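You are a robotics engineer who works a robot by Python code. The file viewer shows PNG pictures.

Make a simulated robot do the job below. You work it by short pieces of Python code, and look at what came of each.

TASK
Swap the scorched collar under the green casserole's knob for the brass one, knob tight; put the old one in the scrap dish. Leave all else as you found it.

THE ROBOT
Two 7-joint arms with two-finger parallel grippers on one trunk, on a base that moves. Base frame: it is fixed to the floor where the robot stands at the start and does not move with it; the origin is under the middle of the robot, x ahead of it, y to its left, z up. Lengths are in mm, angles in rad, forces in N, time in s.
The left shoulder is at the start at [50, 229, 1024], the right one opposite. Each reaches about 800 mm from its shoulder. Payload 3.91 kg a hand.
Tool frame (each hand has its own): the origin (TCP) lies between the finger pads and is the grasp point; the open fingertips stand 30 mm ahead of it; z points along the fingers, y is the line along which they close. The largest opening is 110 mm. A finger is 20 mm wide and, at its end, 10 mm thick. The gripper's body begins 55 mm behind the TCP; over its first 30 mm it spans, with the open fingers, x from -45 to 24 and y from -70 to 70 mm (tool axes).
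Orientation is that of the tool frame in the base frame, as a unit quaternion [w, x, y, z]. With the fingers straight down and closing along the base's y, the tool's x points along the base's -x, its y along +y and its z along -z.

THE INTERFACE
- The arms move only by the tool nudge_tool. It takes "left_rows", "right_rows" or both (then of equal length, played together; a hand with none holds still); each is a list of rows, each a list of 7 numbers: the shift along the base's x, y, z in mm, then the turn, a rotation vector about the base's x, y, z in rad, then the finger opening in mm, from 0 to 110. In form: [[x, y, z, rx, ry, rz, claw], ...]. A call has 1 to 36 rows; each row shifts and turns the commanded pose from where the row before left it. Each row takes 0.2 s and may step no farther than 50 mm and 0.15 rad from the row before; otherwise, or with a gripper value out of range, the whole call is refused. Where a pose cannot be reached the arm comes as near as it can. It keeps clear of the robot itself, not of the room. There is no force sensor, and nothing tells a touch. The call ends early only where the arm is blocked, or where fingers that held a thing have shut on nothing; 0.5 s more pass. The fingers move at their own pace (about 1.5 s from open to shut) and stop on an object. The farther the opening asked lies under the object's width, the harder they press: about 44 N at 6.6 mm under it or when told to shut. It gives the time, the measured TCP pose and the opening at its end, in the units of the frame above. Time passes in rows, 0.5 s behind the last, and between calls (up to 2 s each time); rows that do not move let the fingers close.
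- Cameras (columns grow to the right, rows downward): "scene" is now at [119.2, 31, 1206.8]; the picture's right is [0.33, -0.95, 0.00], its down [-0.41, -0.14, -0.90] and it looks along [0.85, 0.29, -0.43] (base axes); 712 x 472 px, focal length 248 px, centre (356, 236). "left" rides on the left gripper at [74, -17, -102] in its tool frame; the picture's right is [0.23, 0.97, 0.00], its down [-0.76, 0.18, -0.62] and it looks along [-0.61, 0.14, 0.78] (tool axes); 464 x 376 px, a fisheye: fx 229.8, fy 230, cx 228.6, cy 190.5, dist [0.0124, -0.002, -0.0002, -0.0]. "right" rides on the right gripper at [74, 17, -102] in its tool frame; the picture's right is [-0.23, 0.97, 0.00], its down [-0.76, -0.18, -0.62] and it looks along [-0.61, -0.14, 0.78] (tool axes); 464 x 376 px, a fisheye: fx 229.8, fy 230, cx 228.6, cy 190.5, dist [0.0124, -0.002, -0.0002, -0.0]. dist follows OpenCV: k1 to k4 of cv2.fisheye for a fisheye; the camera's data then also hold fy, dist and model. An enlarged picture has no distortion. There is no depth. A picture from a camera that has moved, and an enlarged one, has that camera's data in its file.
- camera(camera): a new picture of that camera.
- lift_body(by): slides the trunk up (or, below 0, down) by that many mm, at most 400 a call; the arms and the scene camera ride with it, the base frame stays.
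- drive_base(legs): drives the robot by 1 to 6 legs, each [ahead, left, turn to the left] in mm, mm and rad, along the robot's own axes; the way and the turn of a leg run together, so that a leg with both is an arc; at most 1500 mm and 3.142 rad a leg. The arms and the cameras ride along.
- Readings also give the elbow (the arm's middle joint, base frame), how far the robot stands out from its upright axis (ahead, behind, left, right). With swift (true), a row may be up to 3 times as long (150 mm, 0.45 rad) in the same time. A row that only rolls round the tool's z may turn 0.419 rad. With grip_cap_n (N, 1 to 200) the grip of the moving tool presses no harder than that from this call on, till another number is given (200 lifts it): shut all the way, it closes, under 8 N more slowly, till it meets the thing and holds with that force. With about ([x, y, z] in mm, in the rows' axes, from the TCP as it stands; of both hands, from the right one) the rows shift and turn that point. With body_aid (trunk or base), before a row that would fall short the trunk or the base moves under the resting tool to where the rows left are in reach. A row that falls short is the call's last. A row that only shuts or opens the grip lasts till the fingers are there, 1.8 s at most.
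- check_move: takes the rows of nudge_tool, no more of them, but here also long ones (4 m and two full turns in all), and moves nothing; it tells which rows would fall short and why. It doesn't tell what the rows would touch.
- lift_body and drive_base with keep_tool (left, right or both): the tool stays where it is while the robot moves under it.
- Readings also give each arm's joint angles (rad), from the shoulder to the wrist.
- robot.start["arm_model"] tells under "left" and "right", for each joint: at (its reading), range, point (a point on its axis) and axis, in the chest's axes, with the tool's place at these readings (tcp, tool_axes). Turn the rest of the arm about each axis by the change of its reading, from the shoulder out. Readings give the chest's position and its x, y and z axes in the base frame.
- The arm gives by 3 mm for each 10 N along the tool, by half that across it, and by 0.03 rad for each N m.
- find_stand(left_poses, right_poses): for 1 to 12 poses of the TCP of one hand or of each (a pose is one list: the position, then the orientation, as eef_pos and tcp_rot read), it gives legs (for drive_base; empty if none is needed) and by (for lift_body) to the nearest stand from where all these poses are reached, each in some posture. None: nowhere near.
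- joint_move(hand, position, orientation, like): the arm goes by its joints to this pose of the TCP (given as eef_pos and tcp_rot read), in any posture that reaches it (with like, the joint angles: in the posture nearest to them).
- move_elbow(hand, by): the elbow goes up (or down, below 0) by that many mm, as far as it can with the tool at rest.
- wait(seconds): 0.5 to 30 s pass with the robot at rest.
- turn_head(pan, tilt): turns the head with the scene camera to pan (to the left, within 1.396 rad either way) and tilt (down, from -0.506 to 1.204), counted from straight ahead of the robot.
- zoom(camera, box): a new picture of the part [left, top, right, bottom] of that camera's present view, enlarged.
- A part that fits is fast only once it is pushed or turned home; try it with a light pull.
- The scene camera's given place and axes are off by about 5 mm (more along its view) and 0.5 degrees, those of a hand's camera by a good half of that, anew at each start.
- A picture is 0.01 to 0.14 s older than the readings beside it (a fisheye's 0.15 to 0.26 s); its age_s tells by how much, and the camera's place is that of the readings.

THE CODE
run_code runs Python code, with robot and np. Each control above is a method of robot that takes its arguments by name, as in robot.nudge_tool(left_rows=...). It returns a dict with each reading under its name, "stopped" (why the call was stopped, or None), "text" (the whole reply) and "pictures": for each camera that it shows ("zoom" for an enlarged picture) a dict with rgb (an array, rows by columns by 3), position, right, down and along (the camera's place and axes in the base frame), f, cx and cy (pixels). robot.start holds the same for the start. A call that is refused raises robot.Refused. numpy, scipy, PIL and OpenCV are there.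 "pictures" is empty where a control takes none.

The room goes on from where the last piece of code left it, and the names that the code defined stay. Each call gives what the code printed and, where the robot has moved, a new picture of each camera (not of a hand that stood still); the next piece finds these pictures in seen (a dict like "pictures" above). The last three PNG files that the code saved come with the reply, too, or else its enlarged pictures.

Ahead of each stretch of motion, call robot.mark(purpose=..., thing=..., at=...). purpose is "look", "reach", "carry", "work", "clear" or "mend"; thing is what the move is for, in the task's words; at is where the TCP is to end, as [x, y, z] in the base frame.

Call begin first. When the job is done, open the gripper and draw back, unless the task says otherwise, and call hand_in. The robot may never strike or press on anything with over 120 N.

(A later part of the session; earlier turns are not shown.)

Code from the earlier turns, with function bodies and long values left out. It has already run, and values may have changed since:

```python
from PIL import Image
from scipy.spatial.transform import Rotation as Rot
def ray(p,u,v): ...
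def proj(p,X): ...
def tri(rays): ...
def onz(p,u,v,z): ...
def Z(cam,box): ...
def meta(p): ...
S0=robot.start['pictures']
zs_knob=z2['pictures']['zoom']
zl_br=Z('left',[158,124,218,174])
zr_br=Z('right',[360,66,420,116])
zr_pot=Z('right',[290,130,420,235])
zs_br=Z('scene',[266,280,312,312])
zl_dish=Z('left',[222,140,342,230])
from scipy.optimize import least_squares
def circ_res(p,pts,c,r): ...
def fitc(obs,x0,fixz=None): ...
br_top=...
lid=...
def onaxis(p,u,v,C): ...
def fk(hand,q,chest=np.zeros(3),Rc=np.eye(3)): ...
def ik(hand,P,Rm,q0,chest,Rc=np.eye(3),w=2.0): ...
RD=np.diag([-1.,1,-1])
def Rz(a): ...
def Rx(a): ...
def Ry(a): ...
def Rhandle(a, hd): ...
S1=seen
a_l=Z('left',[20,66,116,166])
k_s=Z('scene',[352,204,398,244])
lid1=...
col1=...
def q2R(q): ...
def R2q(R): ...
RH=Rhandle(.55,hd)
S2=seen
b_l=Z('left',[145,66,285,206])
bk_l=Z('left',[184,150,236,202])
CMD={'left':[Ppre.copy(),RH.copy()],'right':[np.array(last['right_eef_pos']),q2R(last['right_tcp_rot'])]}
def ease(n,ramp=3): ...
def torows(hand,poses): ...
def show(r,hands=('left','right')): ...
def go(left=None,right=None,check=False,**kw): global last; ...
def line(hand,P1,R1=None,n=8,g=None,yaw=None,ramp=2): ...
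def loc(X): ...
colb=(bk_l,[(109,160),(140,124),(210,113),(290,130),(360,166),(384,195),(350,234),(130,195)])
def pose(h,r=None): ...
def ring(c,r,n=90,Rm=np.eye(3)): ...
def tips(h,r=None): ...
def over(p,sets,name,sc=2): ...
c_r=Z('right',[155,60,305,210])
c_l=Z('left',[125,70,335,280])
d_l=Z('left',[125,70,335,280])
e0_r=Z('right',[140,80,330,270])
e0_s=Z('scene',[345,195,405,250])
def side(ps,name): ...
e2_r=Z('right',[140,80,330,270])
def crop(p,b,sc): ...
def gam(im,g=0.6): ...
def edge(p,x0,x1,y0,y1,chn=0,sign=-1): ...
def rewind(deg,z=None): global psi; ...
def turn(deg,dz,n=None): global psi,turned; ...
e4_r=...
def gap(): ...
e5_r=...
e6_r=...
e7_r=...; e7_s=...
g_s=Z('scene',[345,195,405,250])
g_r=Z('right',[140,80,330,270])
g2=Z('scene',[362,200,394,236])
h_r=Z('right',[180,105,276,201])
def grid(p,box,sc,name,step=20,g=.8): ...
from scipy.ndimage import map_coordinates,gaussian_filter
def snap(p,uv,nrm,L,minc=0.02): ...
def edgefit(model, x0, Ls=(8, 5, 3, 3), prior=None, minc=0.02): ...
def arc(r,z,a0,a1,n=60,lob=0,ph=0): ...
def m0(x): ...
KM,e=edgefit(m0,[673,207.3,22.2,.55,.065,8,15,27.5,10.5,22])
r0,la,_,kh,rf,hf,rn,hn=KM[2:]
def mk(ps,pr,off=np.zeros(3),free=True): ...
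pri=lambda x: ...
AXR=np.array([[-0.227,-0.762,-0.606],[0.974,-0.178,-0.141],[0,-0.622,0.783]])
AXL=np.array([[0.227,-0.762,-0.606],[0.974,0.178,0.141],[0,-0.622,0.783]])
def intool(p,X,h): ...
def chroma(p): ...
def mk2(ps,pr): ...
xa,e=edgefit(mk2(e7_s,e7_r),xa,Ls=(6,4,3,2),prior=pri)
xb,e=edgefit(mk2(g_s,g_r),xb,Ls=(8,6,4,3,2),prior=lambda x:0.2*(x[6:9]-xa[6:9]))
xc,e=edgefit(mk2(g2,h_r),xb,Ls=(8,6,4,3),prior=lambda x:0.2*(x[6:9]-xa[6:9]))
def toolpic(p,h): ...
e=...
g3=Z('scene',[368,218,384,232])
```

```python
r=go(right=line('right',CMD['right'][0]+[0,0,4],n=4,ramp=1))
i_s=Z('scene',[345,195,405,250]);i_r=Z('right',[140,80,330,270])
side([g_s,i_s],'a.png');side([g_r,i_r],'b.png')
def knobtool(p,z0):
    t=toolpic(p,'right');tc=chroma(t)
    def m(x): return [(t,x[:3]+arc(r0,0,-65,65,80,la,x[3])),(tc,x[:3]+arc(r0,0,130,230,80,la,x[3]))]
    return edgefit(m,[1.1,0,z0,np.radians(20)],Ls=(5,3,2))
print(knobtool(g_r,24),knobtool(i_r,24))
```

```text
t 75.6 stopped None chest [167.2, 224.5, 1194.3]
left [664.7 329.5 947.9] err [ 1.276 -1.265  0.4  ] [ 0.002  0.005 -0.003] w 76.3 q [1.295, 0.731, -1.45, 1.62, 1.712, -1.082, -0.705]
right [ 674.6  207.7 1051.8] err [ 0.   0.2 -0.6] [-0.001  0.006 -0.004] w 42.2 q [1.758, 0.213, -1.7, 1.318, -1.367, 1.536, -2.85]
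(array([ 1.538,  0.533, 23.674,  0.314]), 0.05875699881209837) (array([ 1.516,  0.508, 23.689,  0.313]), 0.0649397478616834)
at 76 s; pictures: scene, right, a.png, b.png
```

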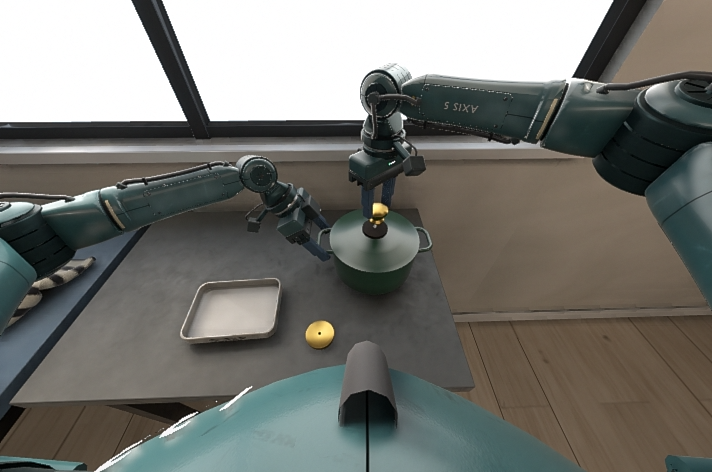

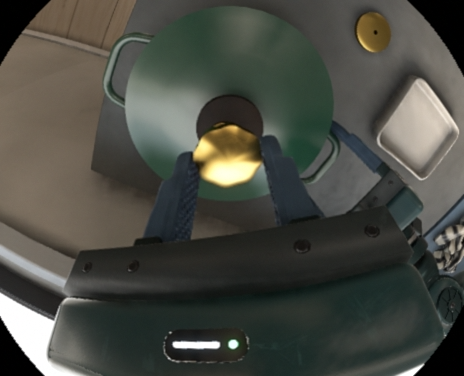

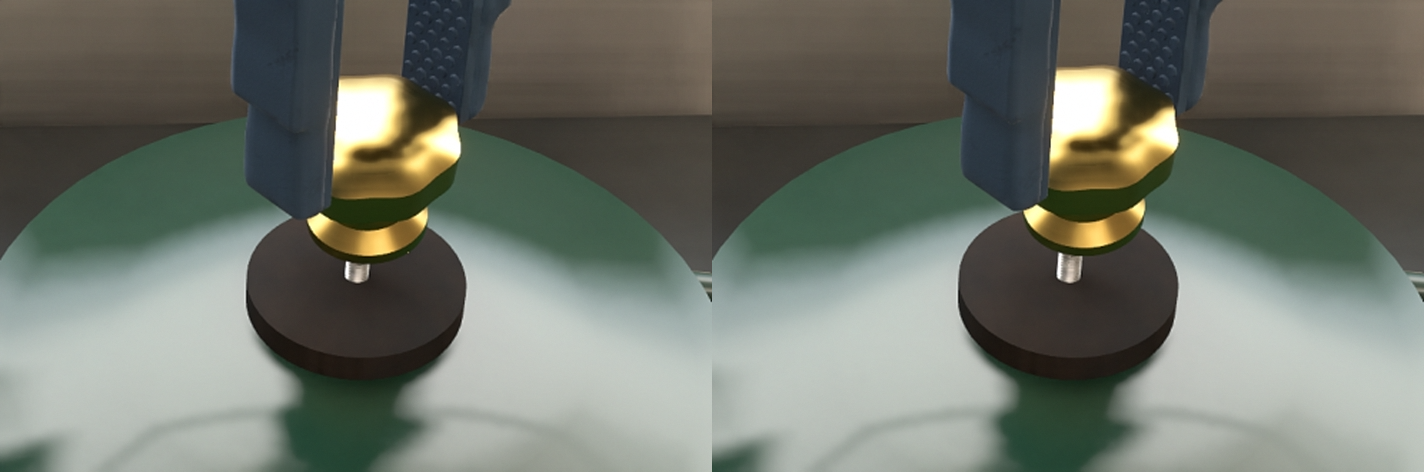

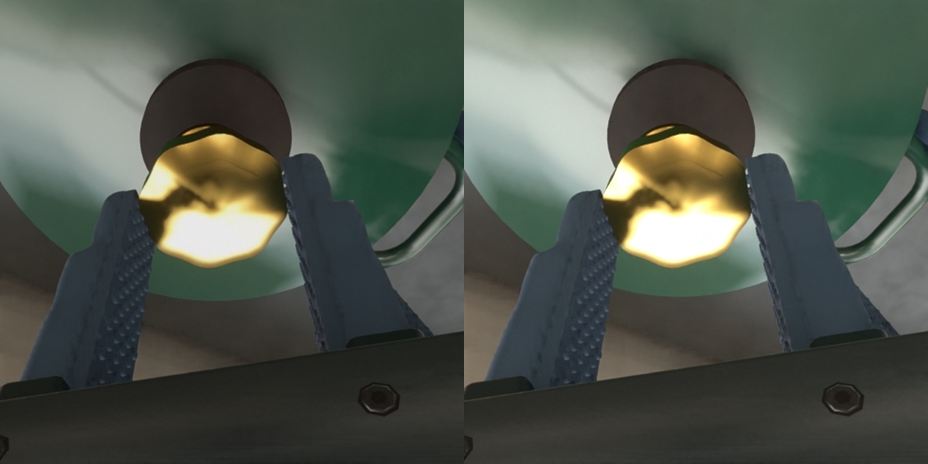

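```python
j_s=Z('scene',[298,314,342,354]);j_r=Z('right',[348,8,398,58]);j_l=Z('left',[16,24,80,88])
for p in (j_s,j_r,j_l): print(proj(p,[477,310,860]))
def darkspot(p,X,rad):
    uv=proj(p,X)[0];im=p['rgb'].astype(float)[...,0];x0,y0=int(uv[0]-rad),int(uv[1]-rad);x0=max(x0,0);y0=max(y0,0)
    sub=im[y0:y0+2*rad,x0:x0+2*rad];s=3.3*p['f']/np.linalg.norm(X-p['position'])
    dog=gaussian_filter(sub,s*1.3)-gaussian_filter(sub,s*.6);j,i=np.unravel_index(dog.argmax(),dog.shape)
    yy,xx=np.mgrid[:sub.shape[0],:sub.shape[1]];m=np.hypot(xx-i,yy-j)<s*1.9
    lo=sub[m].min();hi=np.percentile(sub[m],60);w=np.clip((hi*.8+lo*.2-sub)/(hi-lo),0,.6)*m
    return np.array([x0+(w*xx).sum()/w.sum(),y0+(w*yy).sum()/w.sum()])
Bq=np.array([477,310,860.])
for nm,p,rad in [('js',j_s,60),('jr',j_r,60),('jl',j_l,60),('al',a_l,20),('S1r',S1['right'],7),('S2l',S2['left'],9)]: print(nm,darkspot(p,Bq,rad),proj(p,Bq))
```

```text
[[358.501 242.769]]
[[208.139 254.634]]
[[258.829 373.809]]
js [351.992 229.338] [[358.501 242.769]]
jr [201.565 273.224] [[208.139 254.634]]
jl [270.104 374.967] [[258.829 373.809]]
al [408.159  44.156] [[404.216  35.794]]
S1r [259.764  16.543] [[259.951  16.354]]
S2l [112.141  43.758] [[108.218  44.423]]
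at 76 s; pictures: 090_zoom.png, 091_zoom.png, 092_zoom.png
```

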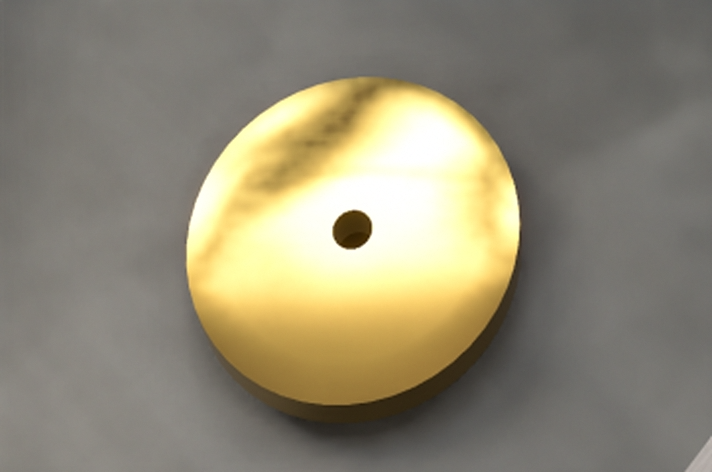

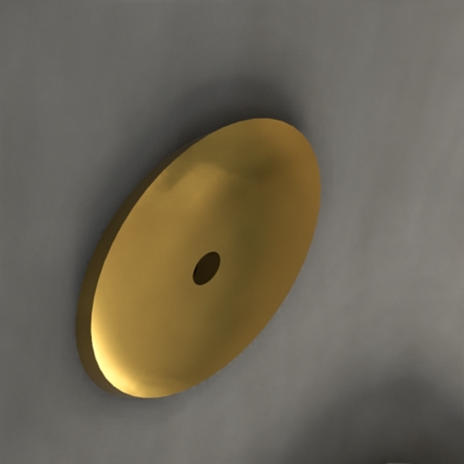

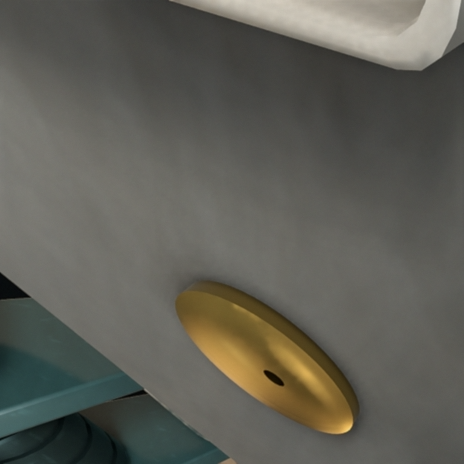

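```python
def corr(p,m,dv=np.zeros(6),odo=None):
    q={k:v for k,v in p.items()};A=np.array([p['right'],p['down'],p['along']]).T
    U,_,Vt=np.linalg.svd(A);A=U@Vt
    pos=p['position']+A@m[:3]+dv[:3];A=Rot.from_rotvec(dv[3:]/1000).as_matrix()@A@Rot.from_rotvec(m[3:]/1000).as_matrix()
    if odo is not None:
        Ro=Rz(odo[2]/1000);pos=Ro@pos+[odo[0],odo[1],0];A=Ro@A
    q['position']=pos;q['right'],q['down'],q['along']=A.T;return q
def bear(p,uv):
    t=dict(p);t['right'],t['down'],t['along']=np.eye(3);return np.array([ray(t,*a)[1] for a in np.atleast_2d(uv)])
OB=[]  # view,cam,pic,kind,bearings
def add(v,cam,p,kind,uv): OB.append((v,cam,meta(p),kind,bear(p,np.array(uv,float))))
add('0s','scene',zs_br,'hole',[(349,201.5)]);add('0l','left',zl_br,'hole',[(238.5,248.5)]);add('0r','right',zr_br,'hole',[(201.5,261.5)])
add('0s','scene',*[br_top[0][0],'bedge',br_top[0][1]]);add('0l','left',br_top[1][0],'bedge',br_top[1][1])
add('0s','scene',lid[0][0],'lid',lid[0][1]);add('0r','right',lid[1][0],'lid',lid[1][1])
add('0s','scene',zs_knob,'col',[(200,288),(220,312),(280,332),(340,337),(400,332),(460,314),(483,288),(455,254),(225,254)])
for v,cam,i in (('1s','scene',0),('1r','right',1),('1l','left',2)):
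    add(v,cam,lid1[i][0],'lid',lid1[i][1]);add(v,cam,col1[i][0],'col',col1[i][1])
add('1l','left',a_l,'hole',[(408.2,44.2)]);add('1r','right',S1['right'],'hole',[(259.8,16.5)]);add('1s','scene',S1['scene'],'hole',[darkspot(S1['scene'],Bq,7)])
add('2l','left',bk_l,'col',colb[1]);add('2l','left',S2['left'],'hole',[(112.1,43.8)])
add('2l','left',b_l,'lid',[(48,258),(100,198),(190,183),(300,201),(390,250),(427,312),(380,371),(120,350)])
add('3r','right',c_r,'col',np.array([(276,435),(310,323),(450,257),(580,310),(631,430),(612,505),(289,490)])/2)
add('9s','scene',j_s,'hole',[(352,229.3)]);add('9r','right',j_r,'hole',[(206.5,268)]);add('9l','left',j_l,'hole',[(274.3,377.5)])
add('9s','scene',j_s,'bedge',[(186,255),(240,129),(365,77),(470,114),(520,225),(470,345),(335,405),(230,366)])
add('9r','right',j_r,'bedge',[(91,322),(150,190),(265,118),(322,190),(270,318),(148,398)])
add('9s','scene',i_s,'col',[(246,286),(362,357),(466,286),(290,341),(430,341)])
FO=[('right',c_r,65.6,1,-1,(82.5,310.5)),('right',c_r,65.6,-1,-1,(110,372.5)),('right',c_r,65.6,1,1,(364.5,251.5)),('right',zr_pot,110,1,1,(62,100)),('right',zr_pot,110,-1,1,(62,172)),
('right',h_r,42.2,1,-1,(67.5,233)),('right',h_r,42.2,1,1,(381.5,165.5)),('right',S0['right'],110,1,-1,(146,163.5)),('right',S0['right'],110,-1,-1,(156.5,183)),
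('left',c_l,110,1,-1,(71,145)),('left',c_l,110,-1,-1,(71,196.5)),('left',c_l,110,1,1,(390,215.5)),('left',c_l,110,-1,1,(367.5,256.5)),('left',zl_dish,110,1,1,(329,147)),('left',zl_dish,110,-1,1,(286,226)),('left',d_l,76.8,1,-1,(122,157)),('left',d_l,76.8,1,1,(346,205))]
FO=[(h,meta(toolpic(p,h)),w,sx,sy,bear(p,uv)[0]) for h,p,w,sx,sy,uv in FO]
def bundle():
    views=sorted({o[0] for o in OB});cams=['scene','left','right']
    x0=np.concatenate([[674,207,944,101.5,972,28.1,477,311,860,858,10,1,0,0,0],np.zeros(18+6*len(views))])
    def f(x):
        M={c:x[15+6*i:21+6*i] for i,c in enumerate(cams)};V={v:x[33+6*i:39+6*i] for i,v in enumerate(views)};o=[]
        for v,cam,p,kind,b in OB:
            q=corr(p,M[cam],V[v],x[12:15] if v[0]=='0' else None);d=b@np.array([q['right'],q['down'],q['along']]);O=q['position']
            if kind=='hole': o.append(np.cross(x[6:9]-O,d[0])/.35);continue
            c,z,rr={'lid':(x[:2],x[2],x[3]),'col':(x[:2],x[4],x[5]),'bedge':(x[6:8],x[9],x[5])}[kind]
            X=O+d*((z-O[2])/d[:,2])[:,None];o.append((np.linalg.norm(X[:,:2]-c,axis=1)-rr)*abs(d[:,2])/.4)
        for h,p,w,sx,sy,b in FO:
            q=corr(p,M[h]);d=b@np.array([q['right'],q['down'],q['along']])
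            o.append(np.cross(np.array([sx*x[10],sy*(w/2+x[11]),30])-q['position'],d)/.4)
        o+=[x[12:15]/[6,6,8],[(x[10]-10)/1,(x[11]-1)/1.5],M['scene']/[3,3,5,6,6,6],M['left']/[2,2,3,4,4,4],M['right']/[2,2,3,4,4,4]]+[V[v]/([.4,.4,.4,1,1,1] if v[-1]=='s' else [.8,.8,.8,2,2,2]) for v in views]
        return np.concatenate(o)
    s=least_squares(f,x0,loss='soft_l1',f_scale=1.5);sd=np.sqrt(np.diag(np.linalg.inv(s.jac.T@s.jac)))
    print('rms',np.sqrt((s.fun**2).mean()));print(s.x[:15]);print(sd[:15]);print(s.x[15:33].reshape(3,6));print(sd[15:33].reshape(3,6))
    print(dict(zip(views,s.x[33:].reshape(-1,6).round(1).tolist())))
    return s.x,{c:s.x[15+6*i:21+6*i] for i,c in enumerate(cams)}
BX,MC=bundle()
```

```text
rms 0.7980010202240934
[672.794 207.669 947.941 100.9   974.76   27.858 480.71  310.58  861.135
 858.953   9.503   0.928  -1.06    1.757  -2.453]
[0.591 0.599 0.856 0.238 0.829 0.097 0.701 0.593 0.989 1.017 0.141 0.263
 1.179 1.968 3.233]
[[ 5.09  -0.598 -2.382  4.502 -7.604 -2.805]
 [-1.393  0.643 -0.52   1.89  -1.256 -3.023]
 [-0.215 -1.143  2.076 -2.195  1.901  0.699]]
[[2.359 1.582 1.278 2.787 4.246 2.371]
 [0.432 0.4   0.797 2.303 2.285 1.825]
 [0.408 0.416 0.902 2.419 2.411 2.064]]
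{'0l': [-0.0, 0.3, 0.3, 0.4, -0.5, 0.3], '0r': [-0.4, 0.4, 0.1, 1.2, -0.1, 1.1], '0s': [0.1, -0.2, -0.1, 0.3, 0.0, -0.6], '1l': [-0.6, 0.6, -0.6, 0.7, 0.5, -1.0], '1r': [0.3, 0.1, -0.8, 1.1, -0.6, -4.9], '1s': [-0.0, -0.0, 0.0, -0.5, 0.1, 0.9], '2l': [0.0, -0.8, 0.5, 0.2, 0.8, 0.7], '3r': [0.8, -0.1, 0.3, 0.1, -0.8, -0.3], '9l': [-0.2, 0.1, 0.1, 0.0, 0.3, -0.3], '9r': [-0.1, -0.5, -0.2, -1.0, -0.2, 0.5], '9s': [-0.0, 0.1, 0.1, 0.5, -0.1, 0.0]}
at 76 s; pictures: none, as the robot has not moved
```

```python
from scipy.interpolate import BSpline
def curve(pts,n,ramp=4):
    pts=np.array(pts,float);k=min(2,len(pts)-1);t=np.concatenate([np.zeros(k),np.linspace(0,1,len(pts)-k+1),np.ones(k)])
    X=BSpline(t,pts,k)(np.linspace(0,1,600));s=np.concatenate([[0],np.cumsum(np.linalg.norm(np.diff(X,axis=0),axis=1))])
    e=ease(n,ramp)*s[-1];return np.stack([np.interp(e,s,X[:,i]) for i in range(3)],1)
def slerp(R0,R1,s): return Rot.from_rotvec(Rot.from_matrix(R1@R0.T).as_rotvec()*s).as_matrix()@R0
def sched(n,a,b,ramp=2): return np.concatenate([np.zeros(a),ease(b-a,ramp),np.ones(n-b)])
C=np.array([672.8,207.7]);RL=Rz(np.radians(-40))@RD
P,Rm=CMD['right'];n=30
rp=[(p,Rm,30) for p in curve([P,P+[0,0,18],[600,160,1068],[505,112,1040],[505,112,940],[505,112,906.5]],n,9)]
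Pl,Rl=CMD['left']
lp=np.vstack([[Pl]*4,curve([Pl,Pl-70*RH[:,2],[668,330,1075],[C[0],C[1]+10,1070],[C[0],C[1]+1,1035]],n-4,6)])
lp=[(p,slerp(Rl,RL,s),96 if i<14 else 72) for i,(p,s) in enumerate(zip(lp,sched(n,11,26)))]
print(np.round([np.linalg.norm(a[0][:2]-b[0][:2]) for a,b in zip(lp,rp)]))
print(np.round([[np.linalg.norm(b[0][:2]-C),b[0][2]-56] for b in rp]).T)
go(left=lp,right=rp,check=True)
robot.mark(purpose='mend',thing="green casserole's knob (slid to the fingertips: stand it on the table and grip it anew)",at=[505,112,890])
r=go(left=lp,right=rp)
m_r=Z('right',[140,80,330,270]);m_s=Z('scene',[385,275,465,345]);m_l=Z('left',[160,70,300,210])
print(knobtool(m_r,24))
```

```text
[124. 124. 125. 128. 133. 140. 149. 161. 174. 190. 204. 218. 230. 239.
 247. 251. 253. 252. 248. 240. 231. 222. 214. 207. 202. 198. 196. 195.
 194. 194.]
[[   2.    1.    2.    7.   14.   23.   34.   47.   60.   76.   91.  106.
   121.  136.  151.  165.  177.  186.  191.  193.  193.  193.  193.  193.
   193.  193.  193.  193.  193.  193.]
 [ 998. 1001. 1005. 1008. 1011. 1013. 1013. 1013. 1012. 1011. 1008. 1006.
  1003.  999.  994.  988.  978.  966.  951.  936.  920.  906.  894.  883.
   874.  866.  860.  855.  852.  850.]]
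every row is in reach
t 82.0 stopped None chest [167.0, 224.4, 1194.3]
left [ 672.4  206.9 1035.1] err [-0.4 -1.8  0.1] [0.004 0.001 0.004] w 72.4 q [1.663, 0.112, -1.613, 1.239, 1.667, -1.574, 0.429]
right [502.9 110.3 905.9] err [-2.1 -1.7 -0.6] [-0.001  0.006 -0.004] w 42.2 q [1.587, 0.632, -1.946, 2.149, -1.758, 1.262, -2.396]
(array([ 0.636,  0.169, 25.899,  0.321]), 0.07381484586581719)
at 82 s; pictures: scene, right, left, 095_zoom.png, 096_zoom.png, 097_zoom.png
```

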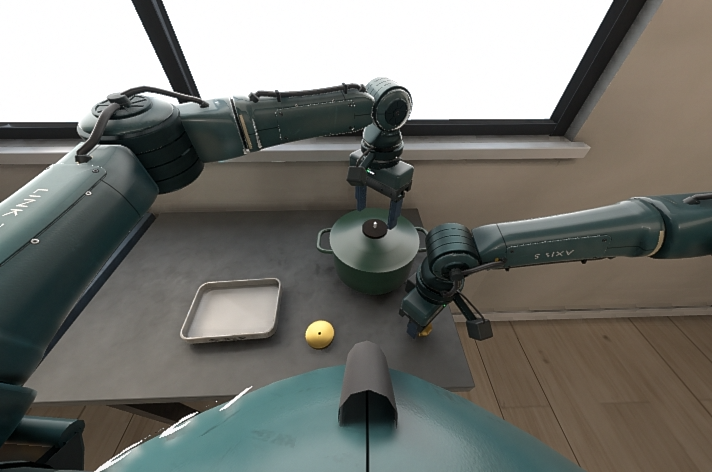

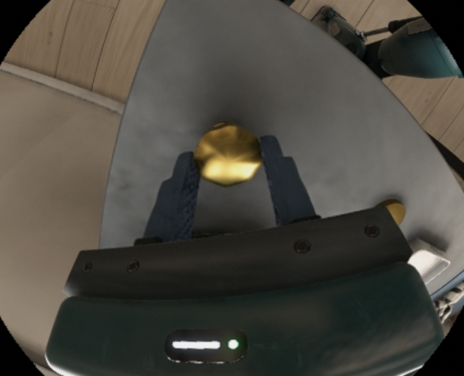

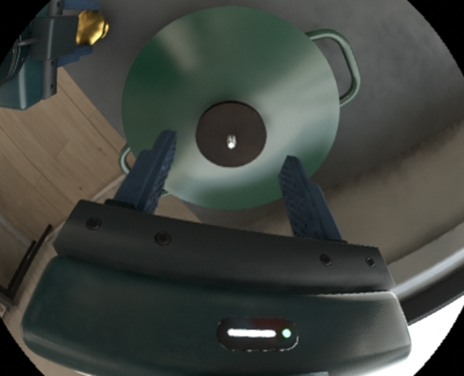

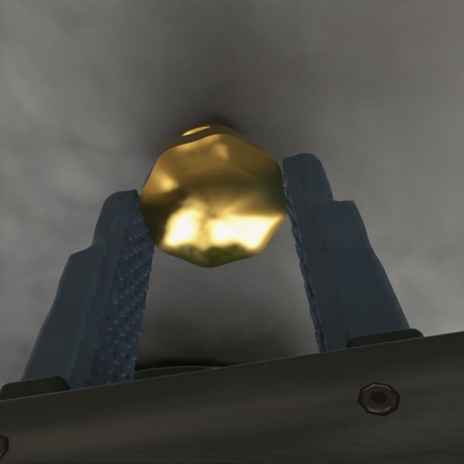

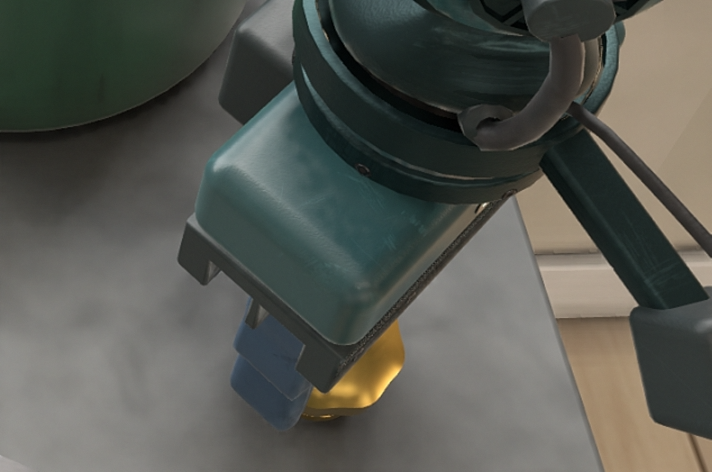

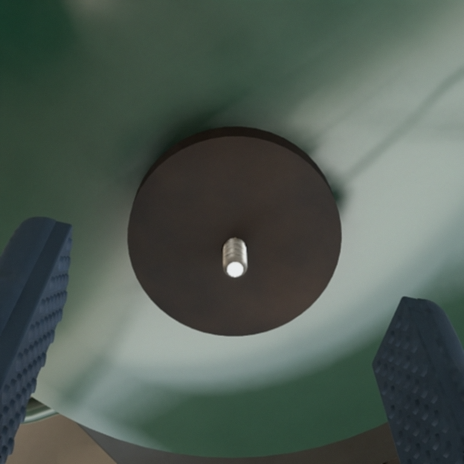

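```python
n_l=Z('left',[66,2,118,54]);n_s=Z('scene',[358,213,392,243]);n_l2=Z('left',[188,90,274,176])
cs=corr(n_s,MC['scene']);cl=corr(n_l2,MC['left'])
def mc(x): 
    c=x[:3];return [(cs,c+arc(27.9,0,0,360,120)),(cs,c+arc(27.9,-x[3],110,250)),(cl,c+x[4:7]+arc(27.9,0,215,425,120))]
x,e=edgefit(mc,[*C,974.8,8,0,0,0],Ls=(12,8,4,3),prior=lambda x:.3*x[4:7]);print(x,e)
over(cs,[X for p,X in mc(x) if p is cs],'a.png');over(cl,[X for p,X in mc(x) if p is cl],'b.png');Image.fromarray(gam(n_l['rgb'],.7)).resize((928,928),Image.BICUBIC).save('c.png')
```

```text
[672.56  207.351 974.993   7.925   1.922   1.418  -0.539] 0.040039074674995366
at 82 s; pictures: a.png, b.png, c.png
```

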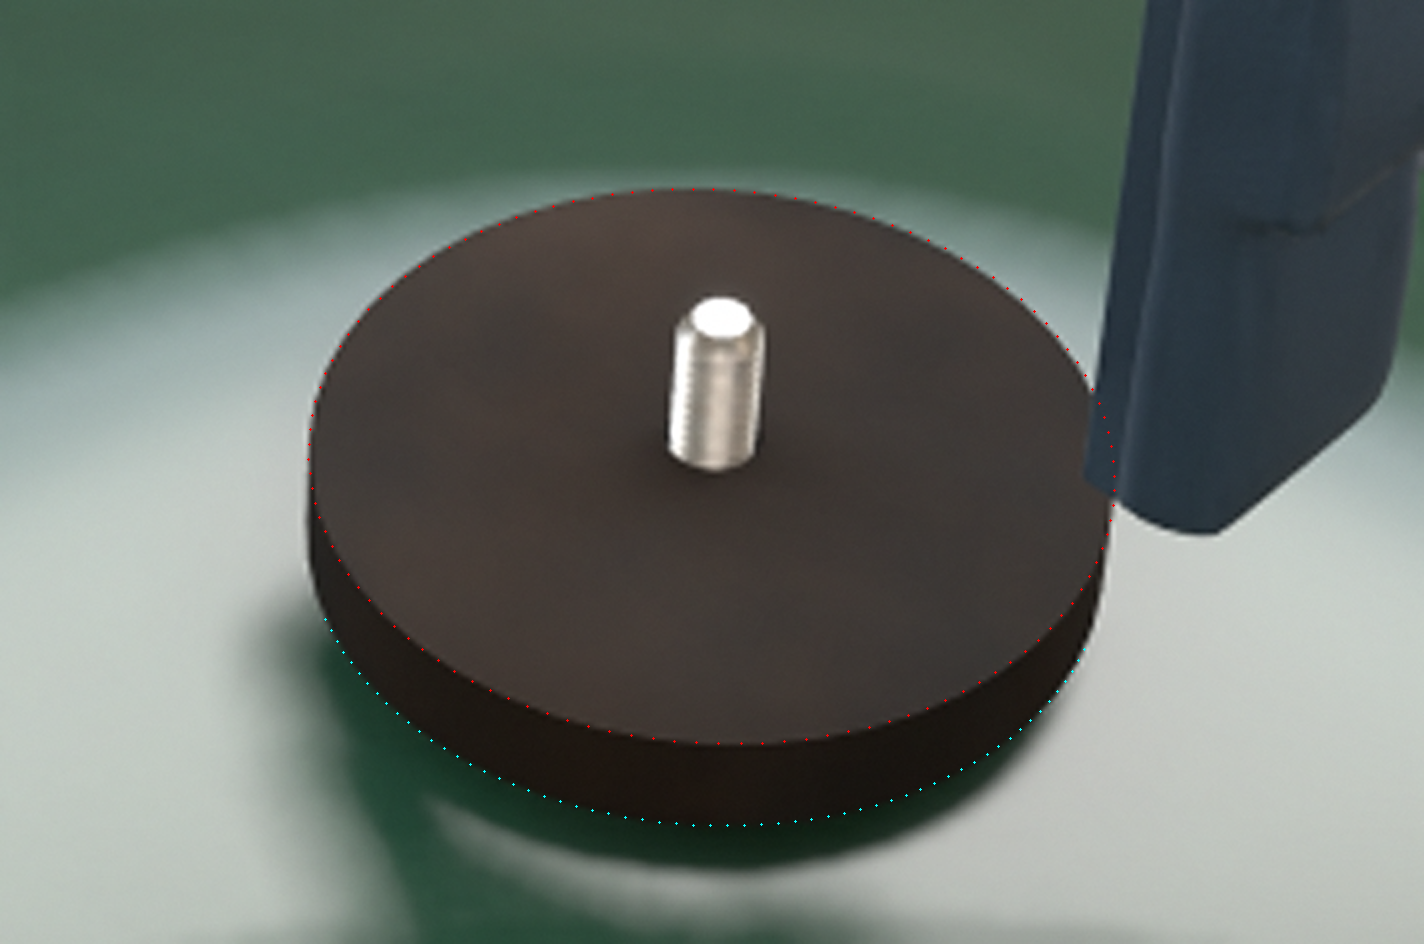

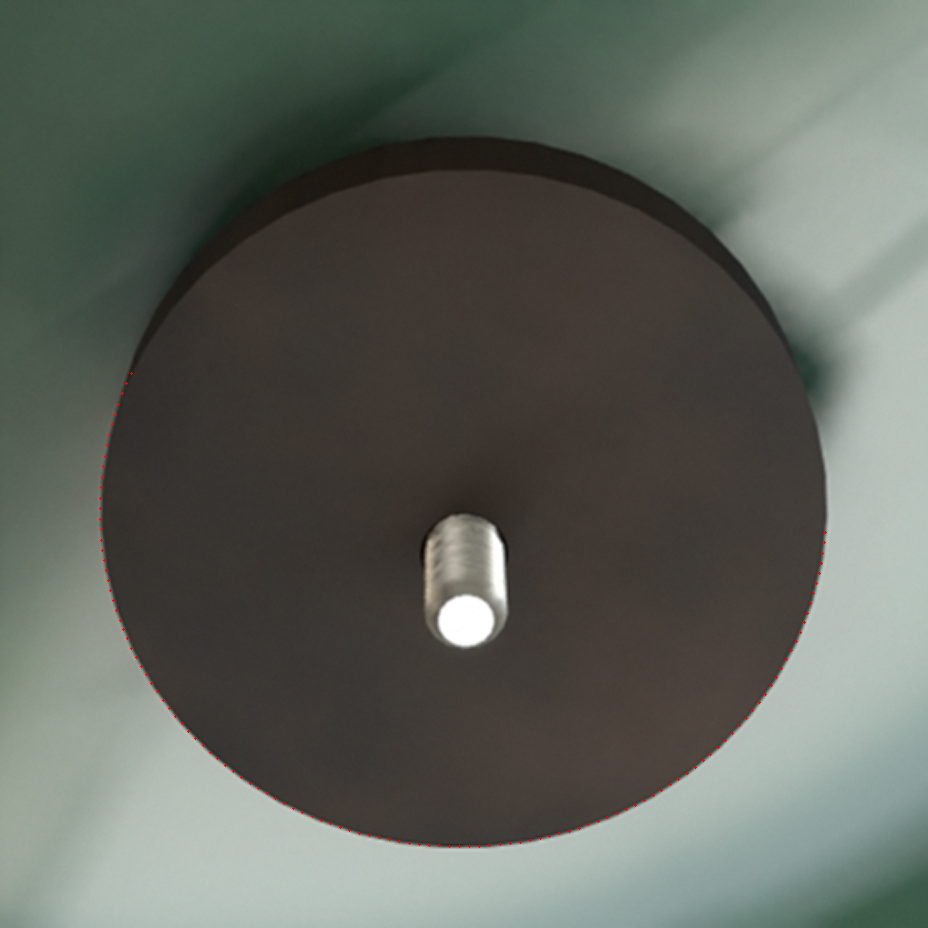

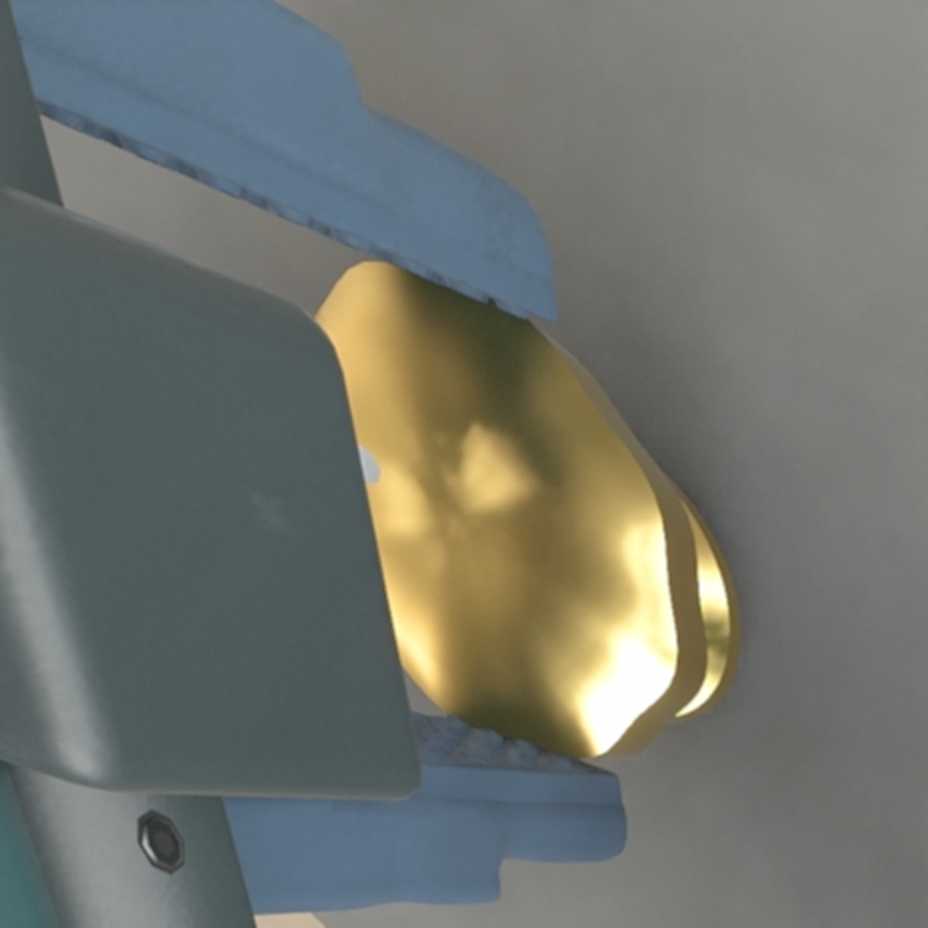

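```python
def TP(p,h): return corr(toolpic(p,h),MC[h])
def coltool(p,x0,Ls=(12,8,4,3),arcs=((75,285,0),(-60,60,7.9))):
    t=TP(p,'left')
    m=lambda x:[(t,x[:3]+arc(27.9,dz,a,b,int((b-a)/2))) for a,b,dz in arcs]
    x,e=edgefit(m,x0,Ls=Ls);over(t,[X for _,X in m(x)],'a.png');return x,e
x,e=coltool(n_l2,[0,0,60],Ls=(20,12,6,3));print(x,e)
tl=TP(n_l2,'left');st=onaxis(tl,233,310.5,x[:2]);print('stud top in tool',st, 'scene',onaxis(cs,361,158.5,np.array([672.56,207.35])),onaxis(cs,356,220,np.array([672.56,207.35])))
Pl=CMD['left'][0];tgt=Pl+RL@(x-[0,0,23.3]);print('left target',tgt)
Pr,Rr=CMD['right']
assert abs(tgt[2]-998)<2.5 and np.linalg.norm(tgt[:2]-C)<4
robot.mark(purpose='reach',thing="scorched collar (and the knob anew)",at=tgt.tolist())
lp=line('left',tgt,n=8,ramp=3)
rp=[(Pr+(np.array([1.2,-1.2,-17]))*s,Rr,60) for s in sched(8,4,8,1)]
r=go(left=lp,right=rp)
o_l=Z('left',[150,80,310,240]);o_r=Z('right',[140,80,330,270]);o_s=Z('scene',[350,205,402,250])
print(coltool(o_l,[0,0,23.3],arcs=((110,250,0),(-60,60,7.9))))
side([e7_r,o_r],'b.png');Image.fromarray(gam(o_s['rgb'],.8)).resize((1424,944),Image.BICUBIC).save('c.png')
```

```text
[-0.812  0.581 60.004] 0.03163965124191976
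stud top in tool (array([-0.763,  0.773, 46.701]), np.float64(0.19879794100120396)) scene (array([672.555, 207.235, 988.079]), np.float64(0.1148181888952169)) (array([672.559, 207.327, 976.537]), np.float64(0.02265835659088422))
left target [673.796 208.623 998.296]
t 84.0 stopped None chest [167.1, 224.3, 1194.2]
left [672.9 207.  998.9] err [-0.896 -1.623  0.604] [0.004 0.001 0.004] w 72.4 q [1.602, 0.115, -1.637, 1.248, 1.62, -1.524, 0.433]
right [505.1 109.3 889. ] err [-1.1 -1.5 -0.5] [-0.002  0.006 -0.002] w 60.3 q [1.55, 0.625, -1.969, 2.122, -1.801, 1.236, -2.4]
(array([-2.659,  0.002, 28.218]), 0.10334622993422607)
at 84 s; pictures: scene, right, left, a.png, b.png, c.png
```

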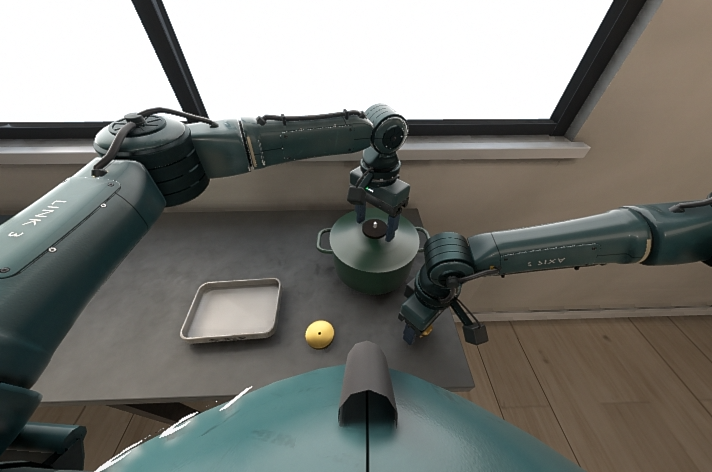

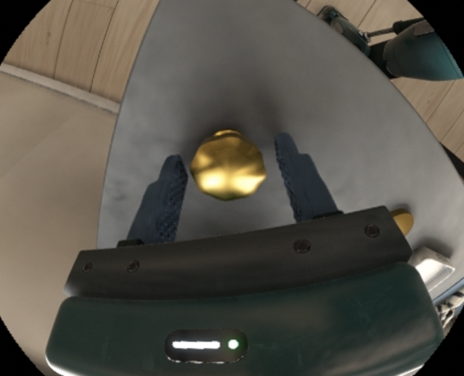

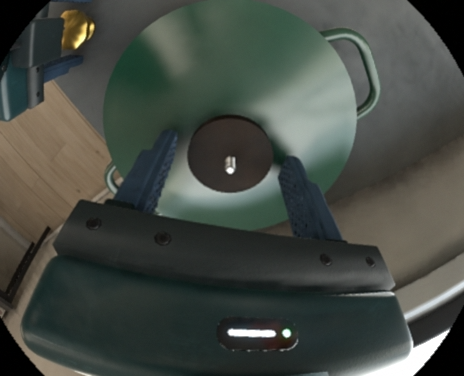

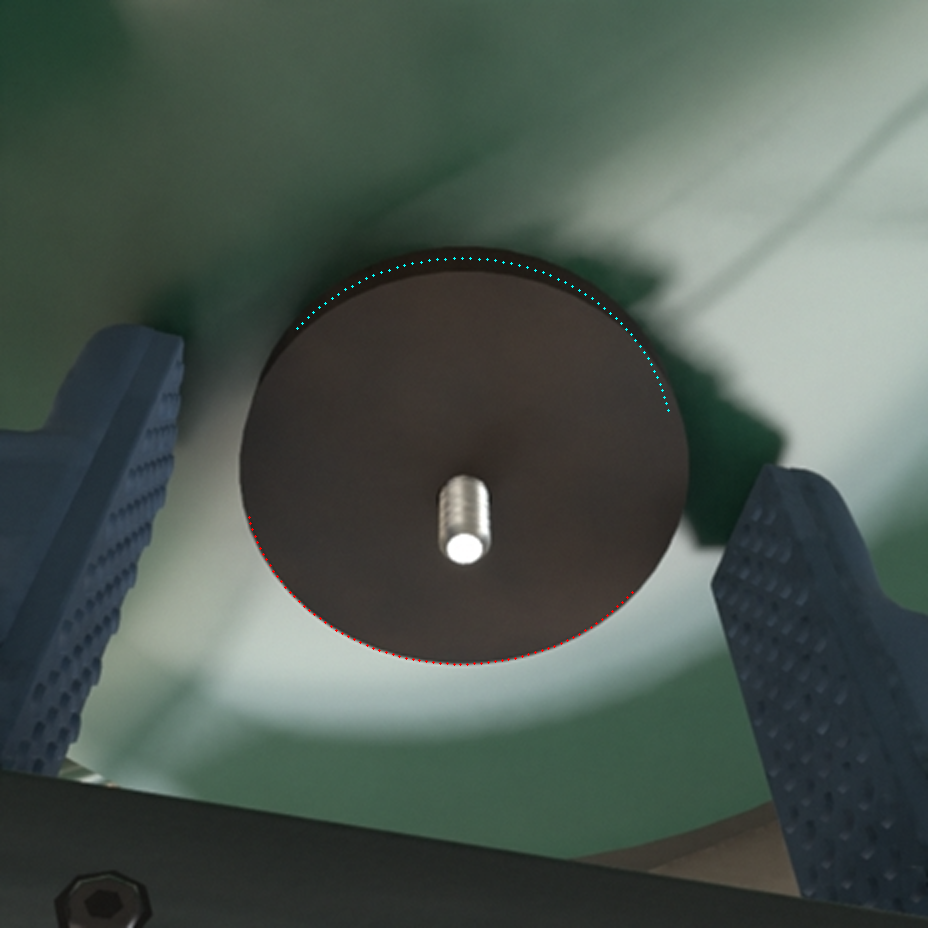

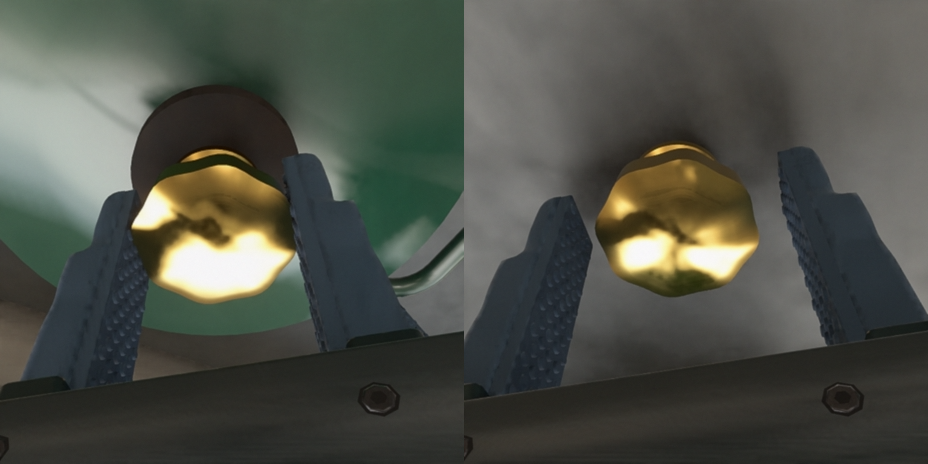

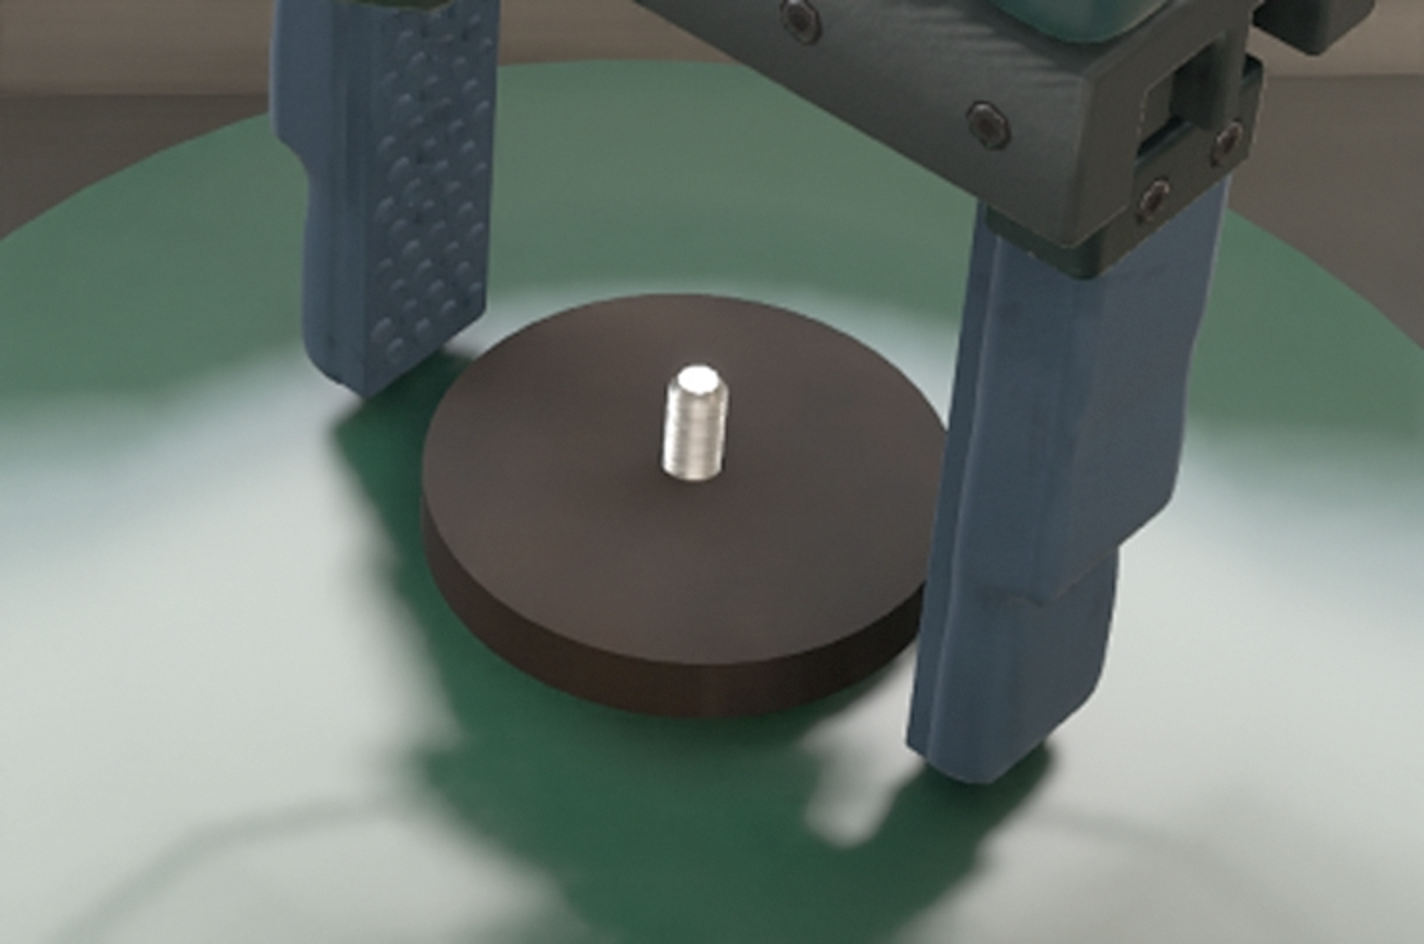

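```python
def coltool(p,x0,Ls=(12,8,4,3),arcs=((62,272,0),)):
    t=TP(p,'left')
    m=lambda x:[(t,x[:3]+arc(27.9,dz,a,b,int((b-a)/2))) for a,b,dz in arcs]
    x,e=edgefit(m,x0,Ls=Ls);over(t,[X for _,X in m(x)]+[x[:3]+arc(27.9,0,-60,60),x[:3]+arc(27.9,7.9,-60,60)],'a.png');return x,e
x,e=coltool(o_l,[0,0,23.3]);print(x,e)
print(onaxis(TP(o_l,'left'),232,274,x[:2]))
so=corr(o_s,MC['scene'])
def ff(T): return np.concatenate([proj(so,T+RL@np.array(c))[0]-np.array(uv)/2 for c,uv in [((9.5,37.1,30),(362,397)),((-9.5,37.1,30),(487,310)),((9.5,-37.1,30),(907,742))]]+[[30*(T[0]-(672.56-(RL@x)[0]))]])
s=least_squares(ff,[673,207,998.]);print(s.x,s.fun)
t=toolpic(o_r,'right')
pts=np.array([(681,159),(742,183),(759,240),(727,286),(671,297),(618,277),(595,224),(619,175)])-[464,0]
pts7=np.array([(224,164),(283,193),(296,248),(263,292),(206,303),(154,282),(131,229),(158,181)])
for pp,zz in ((pts,8),(pts7,6)):
    K=np.array([onz(t,*a,zz) for a in pp]);d=K-K.mean(0);print(K.mean(0),np.linalg.norm(d,axis=1).mean(),(np.degrees(np.arctan2(d[:,1],d[:,0]))%45).mean())
```

```text
[-0.131 -0.417 25.258] 0.06384377531000066
(array([-0.1  , -0.293, 12.047]), np.float64(0.1273817816045527))
[672.727 207.377 998.155] [ 1.975  0.123 -1.397  0.705 -0.55  -0.916 -0.035]
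[ 2.448 -0.089  8.   ] 22.591493778842054 17.92096932596505
[1.645 0.224 6.   ] 22.543331932458855 19.66470363148501
at 84 s; pictures: a.png
```

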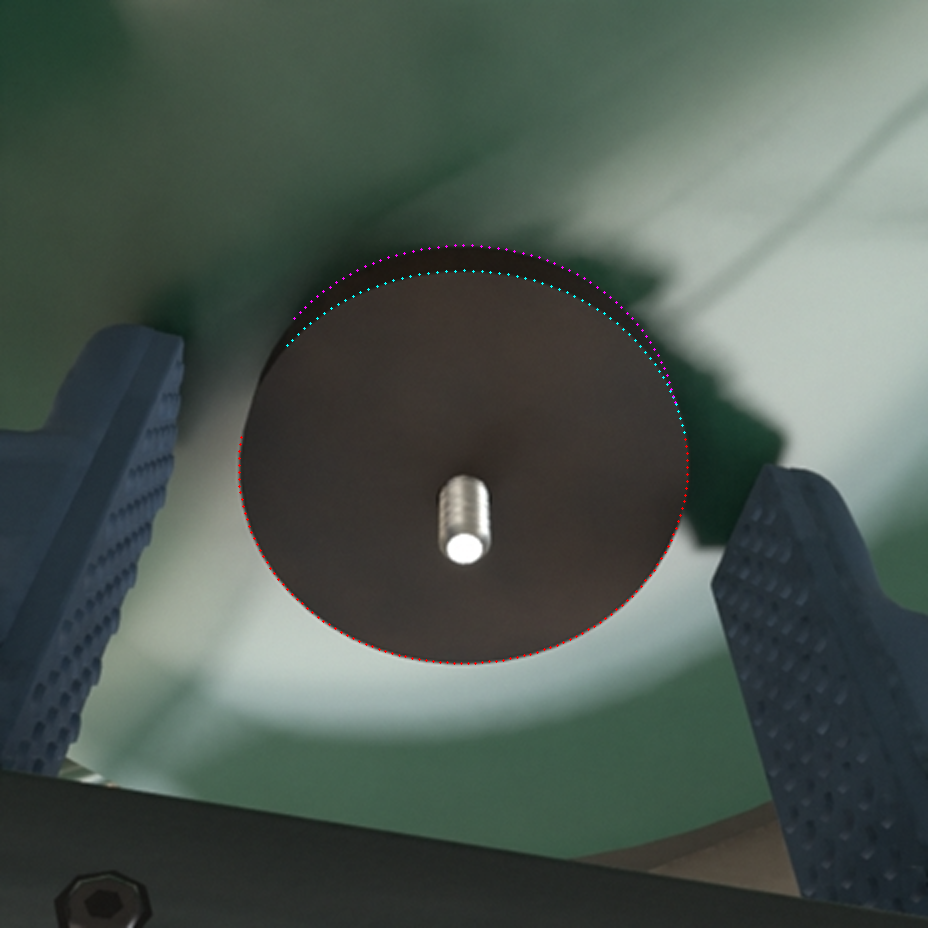

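```python
Pl,Rl=CMD['left'];Pr,Rr=CMD['right'];COL=[Pl.copy(),Rl.copy()]
Pr2=Pr+Rr@np.array([1.7,0,1.5])
r=go(left=[(Pl,Rl,66),(Pl,Rl,62),(Pl,Rl,44)],right=[(Pr2,Rr,55),(Pr2,Rr,50),(Pr2,Rr,30)])
p0_l=Z('left',[150,80,310,240]);p0_s=Z('scene',[350,205,402,250]);p0_r=Z('right',[140,80,330,270])
robot.mark(purpose='carry',thing="scorched collar to the scrap dish",at=[523,494,887])
r=go(left=line('left',Pl+[0,0,5],n=6,ramp=1))
p1_l=Z('left',[150,80,310,240]);p1_s=Z('scene',[350,205,402,250])
side([p0_l,p1_l,p0_r],'a.png');side([p0_s,p1_s],'b.png')
```

```text
t 85.0 stopped None chest [167.1, 224.4, 1194.2]
left [673.  207.2 998.8] err [-0.796 -1.423  0.504] [0.004 0.001 0.004] w 54.3 q [1.602, 0.115, -1.637, 1.248, 1.62, -1.524, 0.433]
right [503.2 108.7 884.8] err [-1.819 -0.877 -3.2  ] [-0.001  0.002 -0.004] w 42.4 q [1.548, 0.63, -1.972, 2.129, -1.815, 1.234, -2.393]
t 86.6 stopped None chest [167.1, 224.6, 1194.2]
left [ 673.7  207.5 1002. ] err [-0.096 -1.123 -1.296] [ 0.006 -0.     0.004] w 54.3 q [1.607, 0.11, -1.634, 1.239, 1.623, -1.532, 0.431]
right [503.2 108.7 884.8] err [-1.819 -0.877 -3.2  ] [-0.001  0.002 -0.004] w 42.4 q [1.548, 0.63, -1.972, 2.129, -1.815, 1.234, -2.393]
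at 87 s; pictures: scene, right, left, a.png, b.png
```

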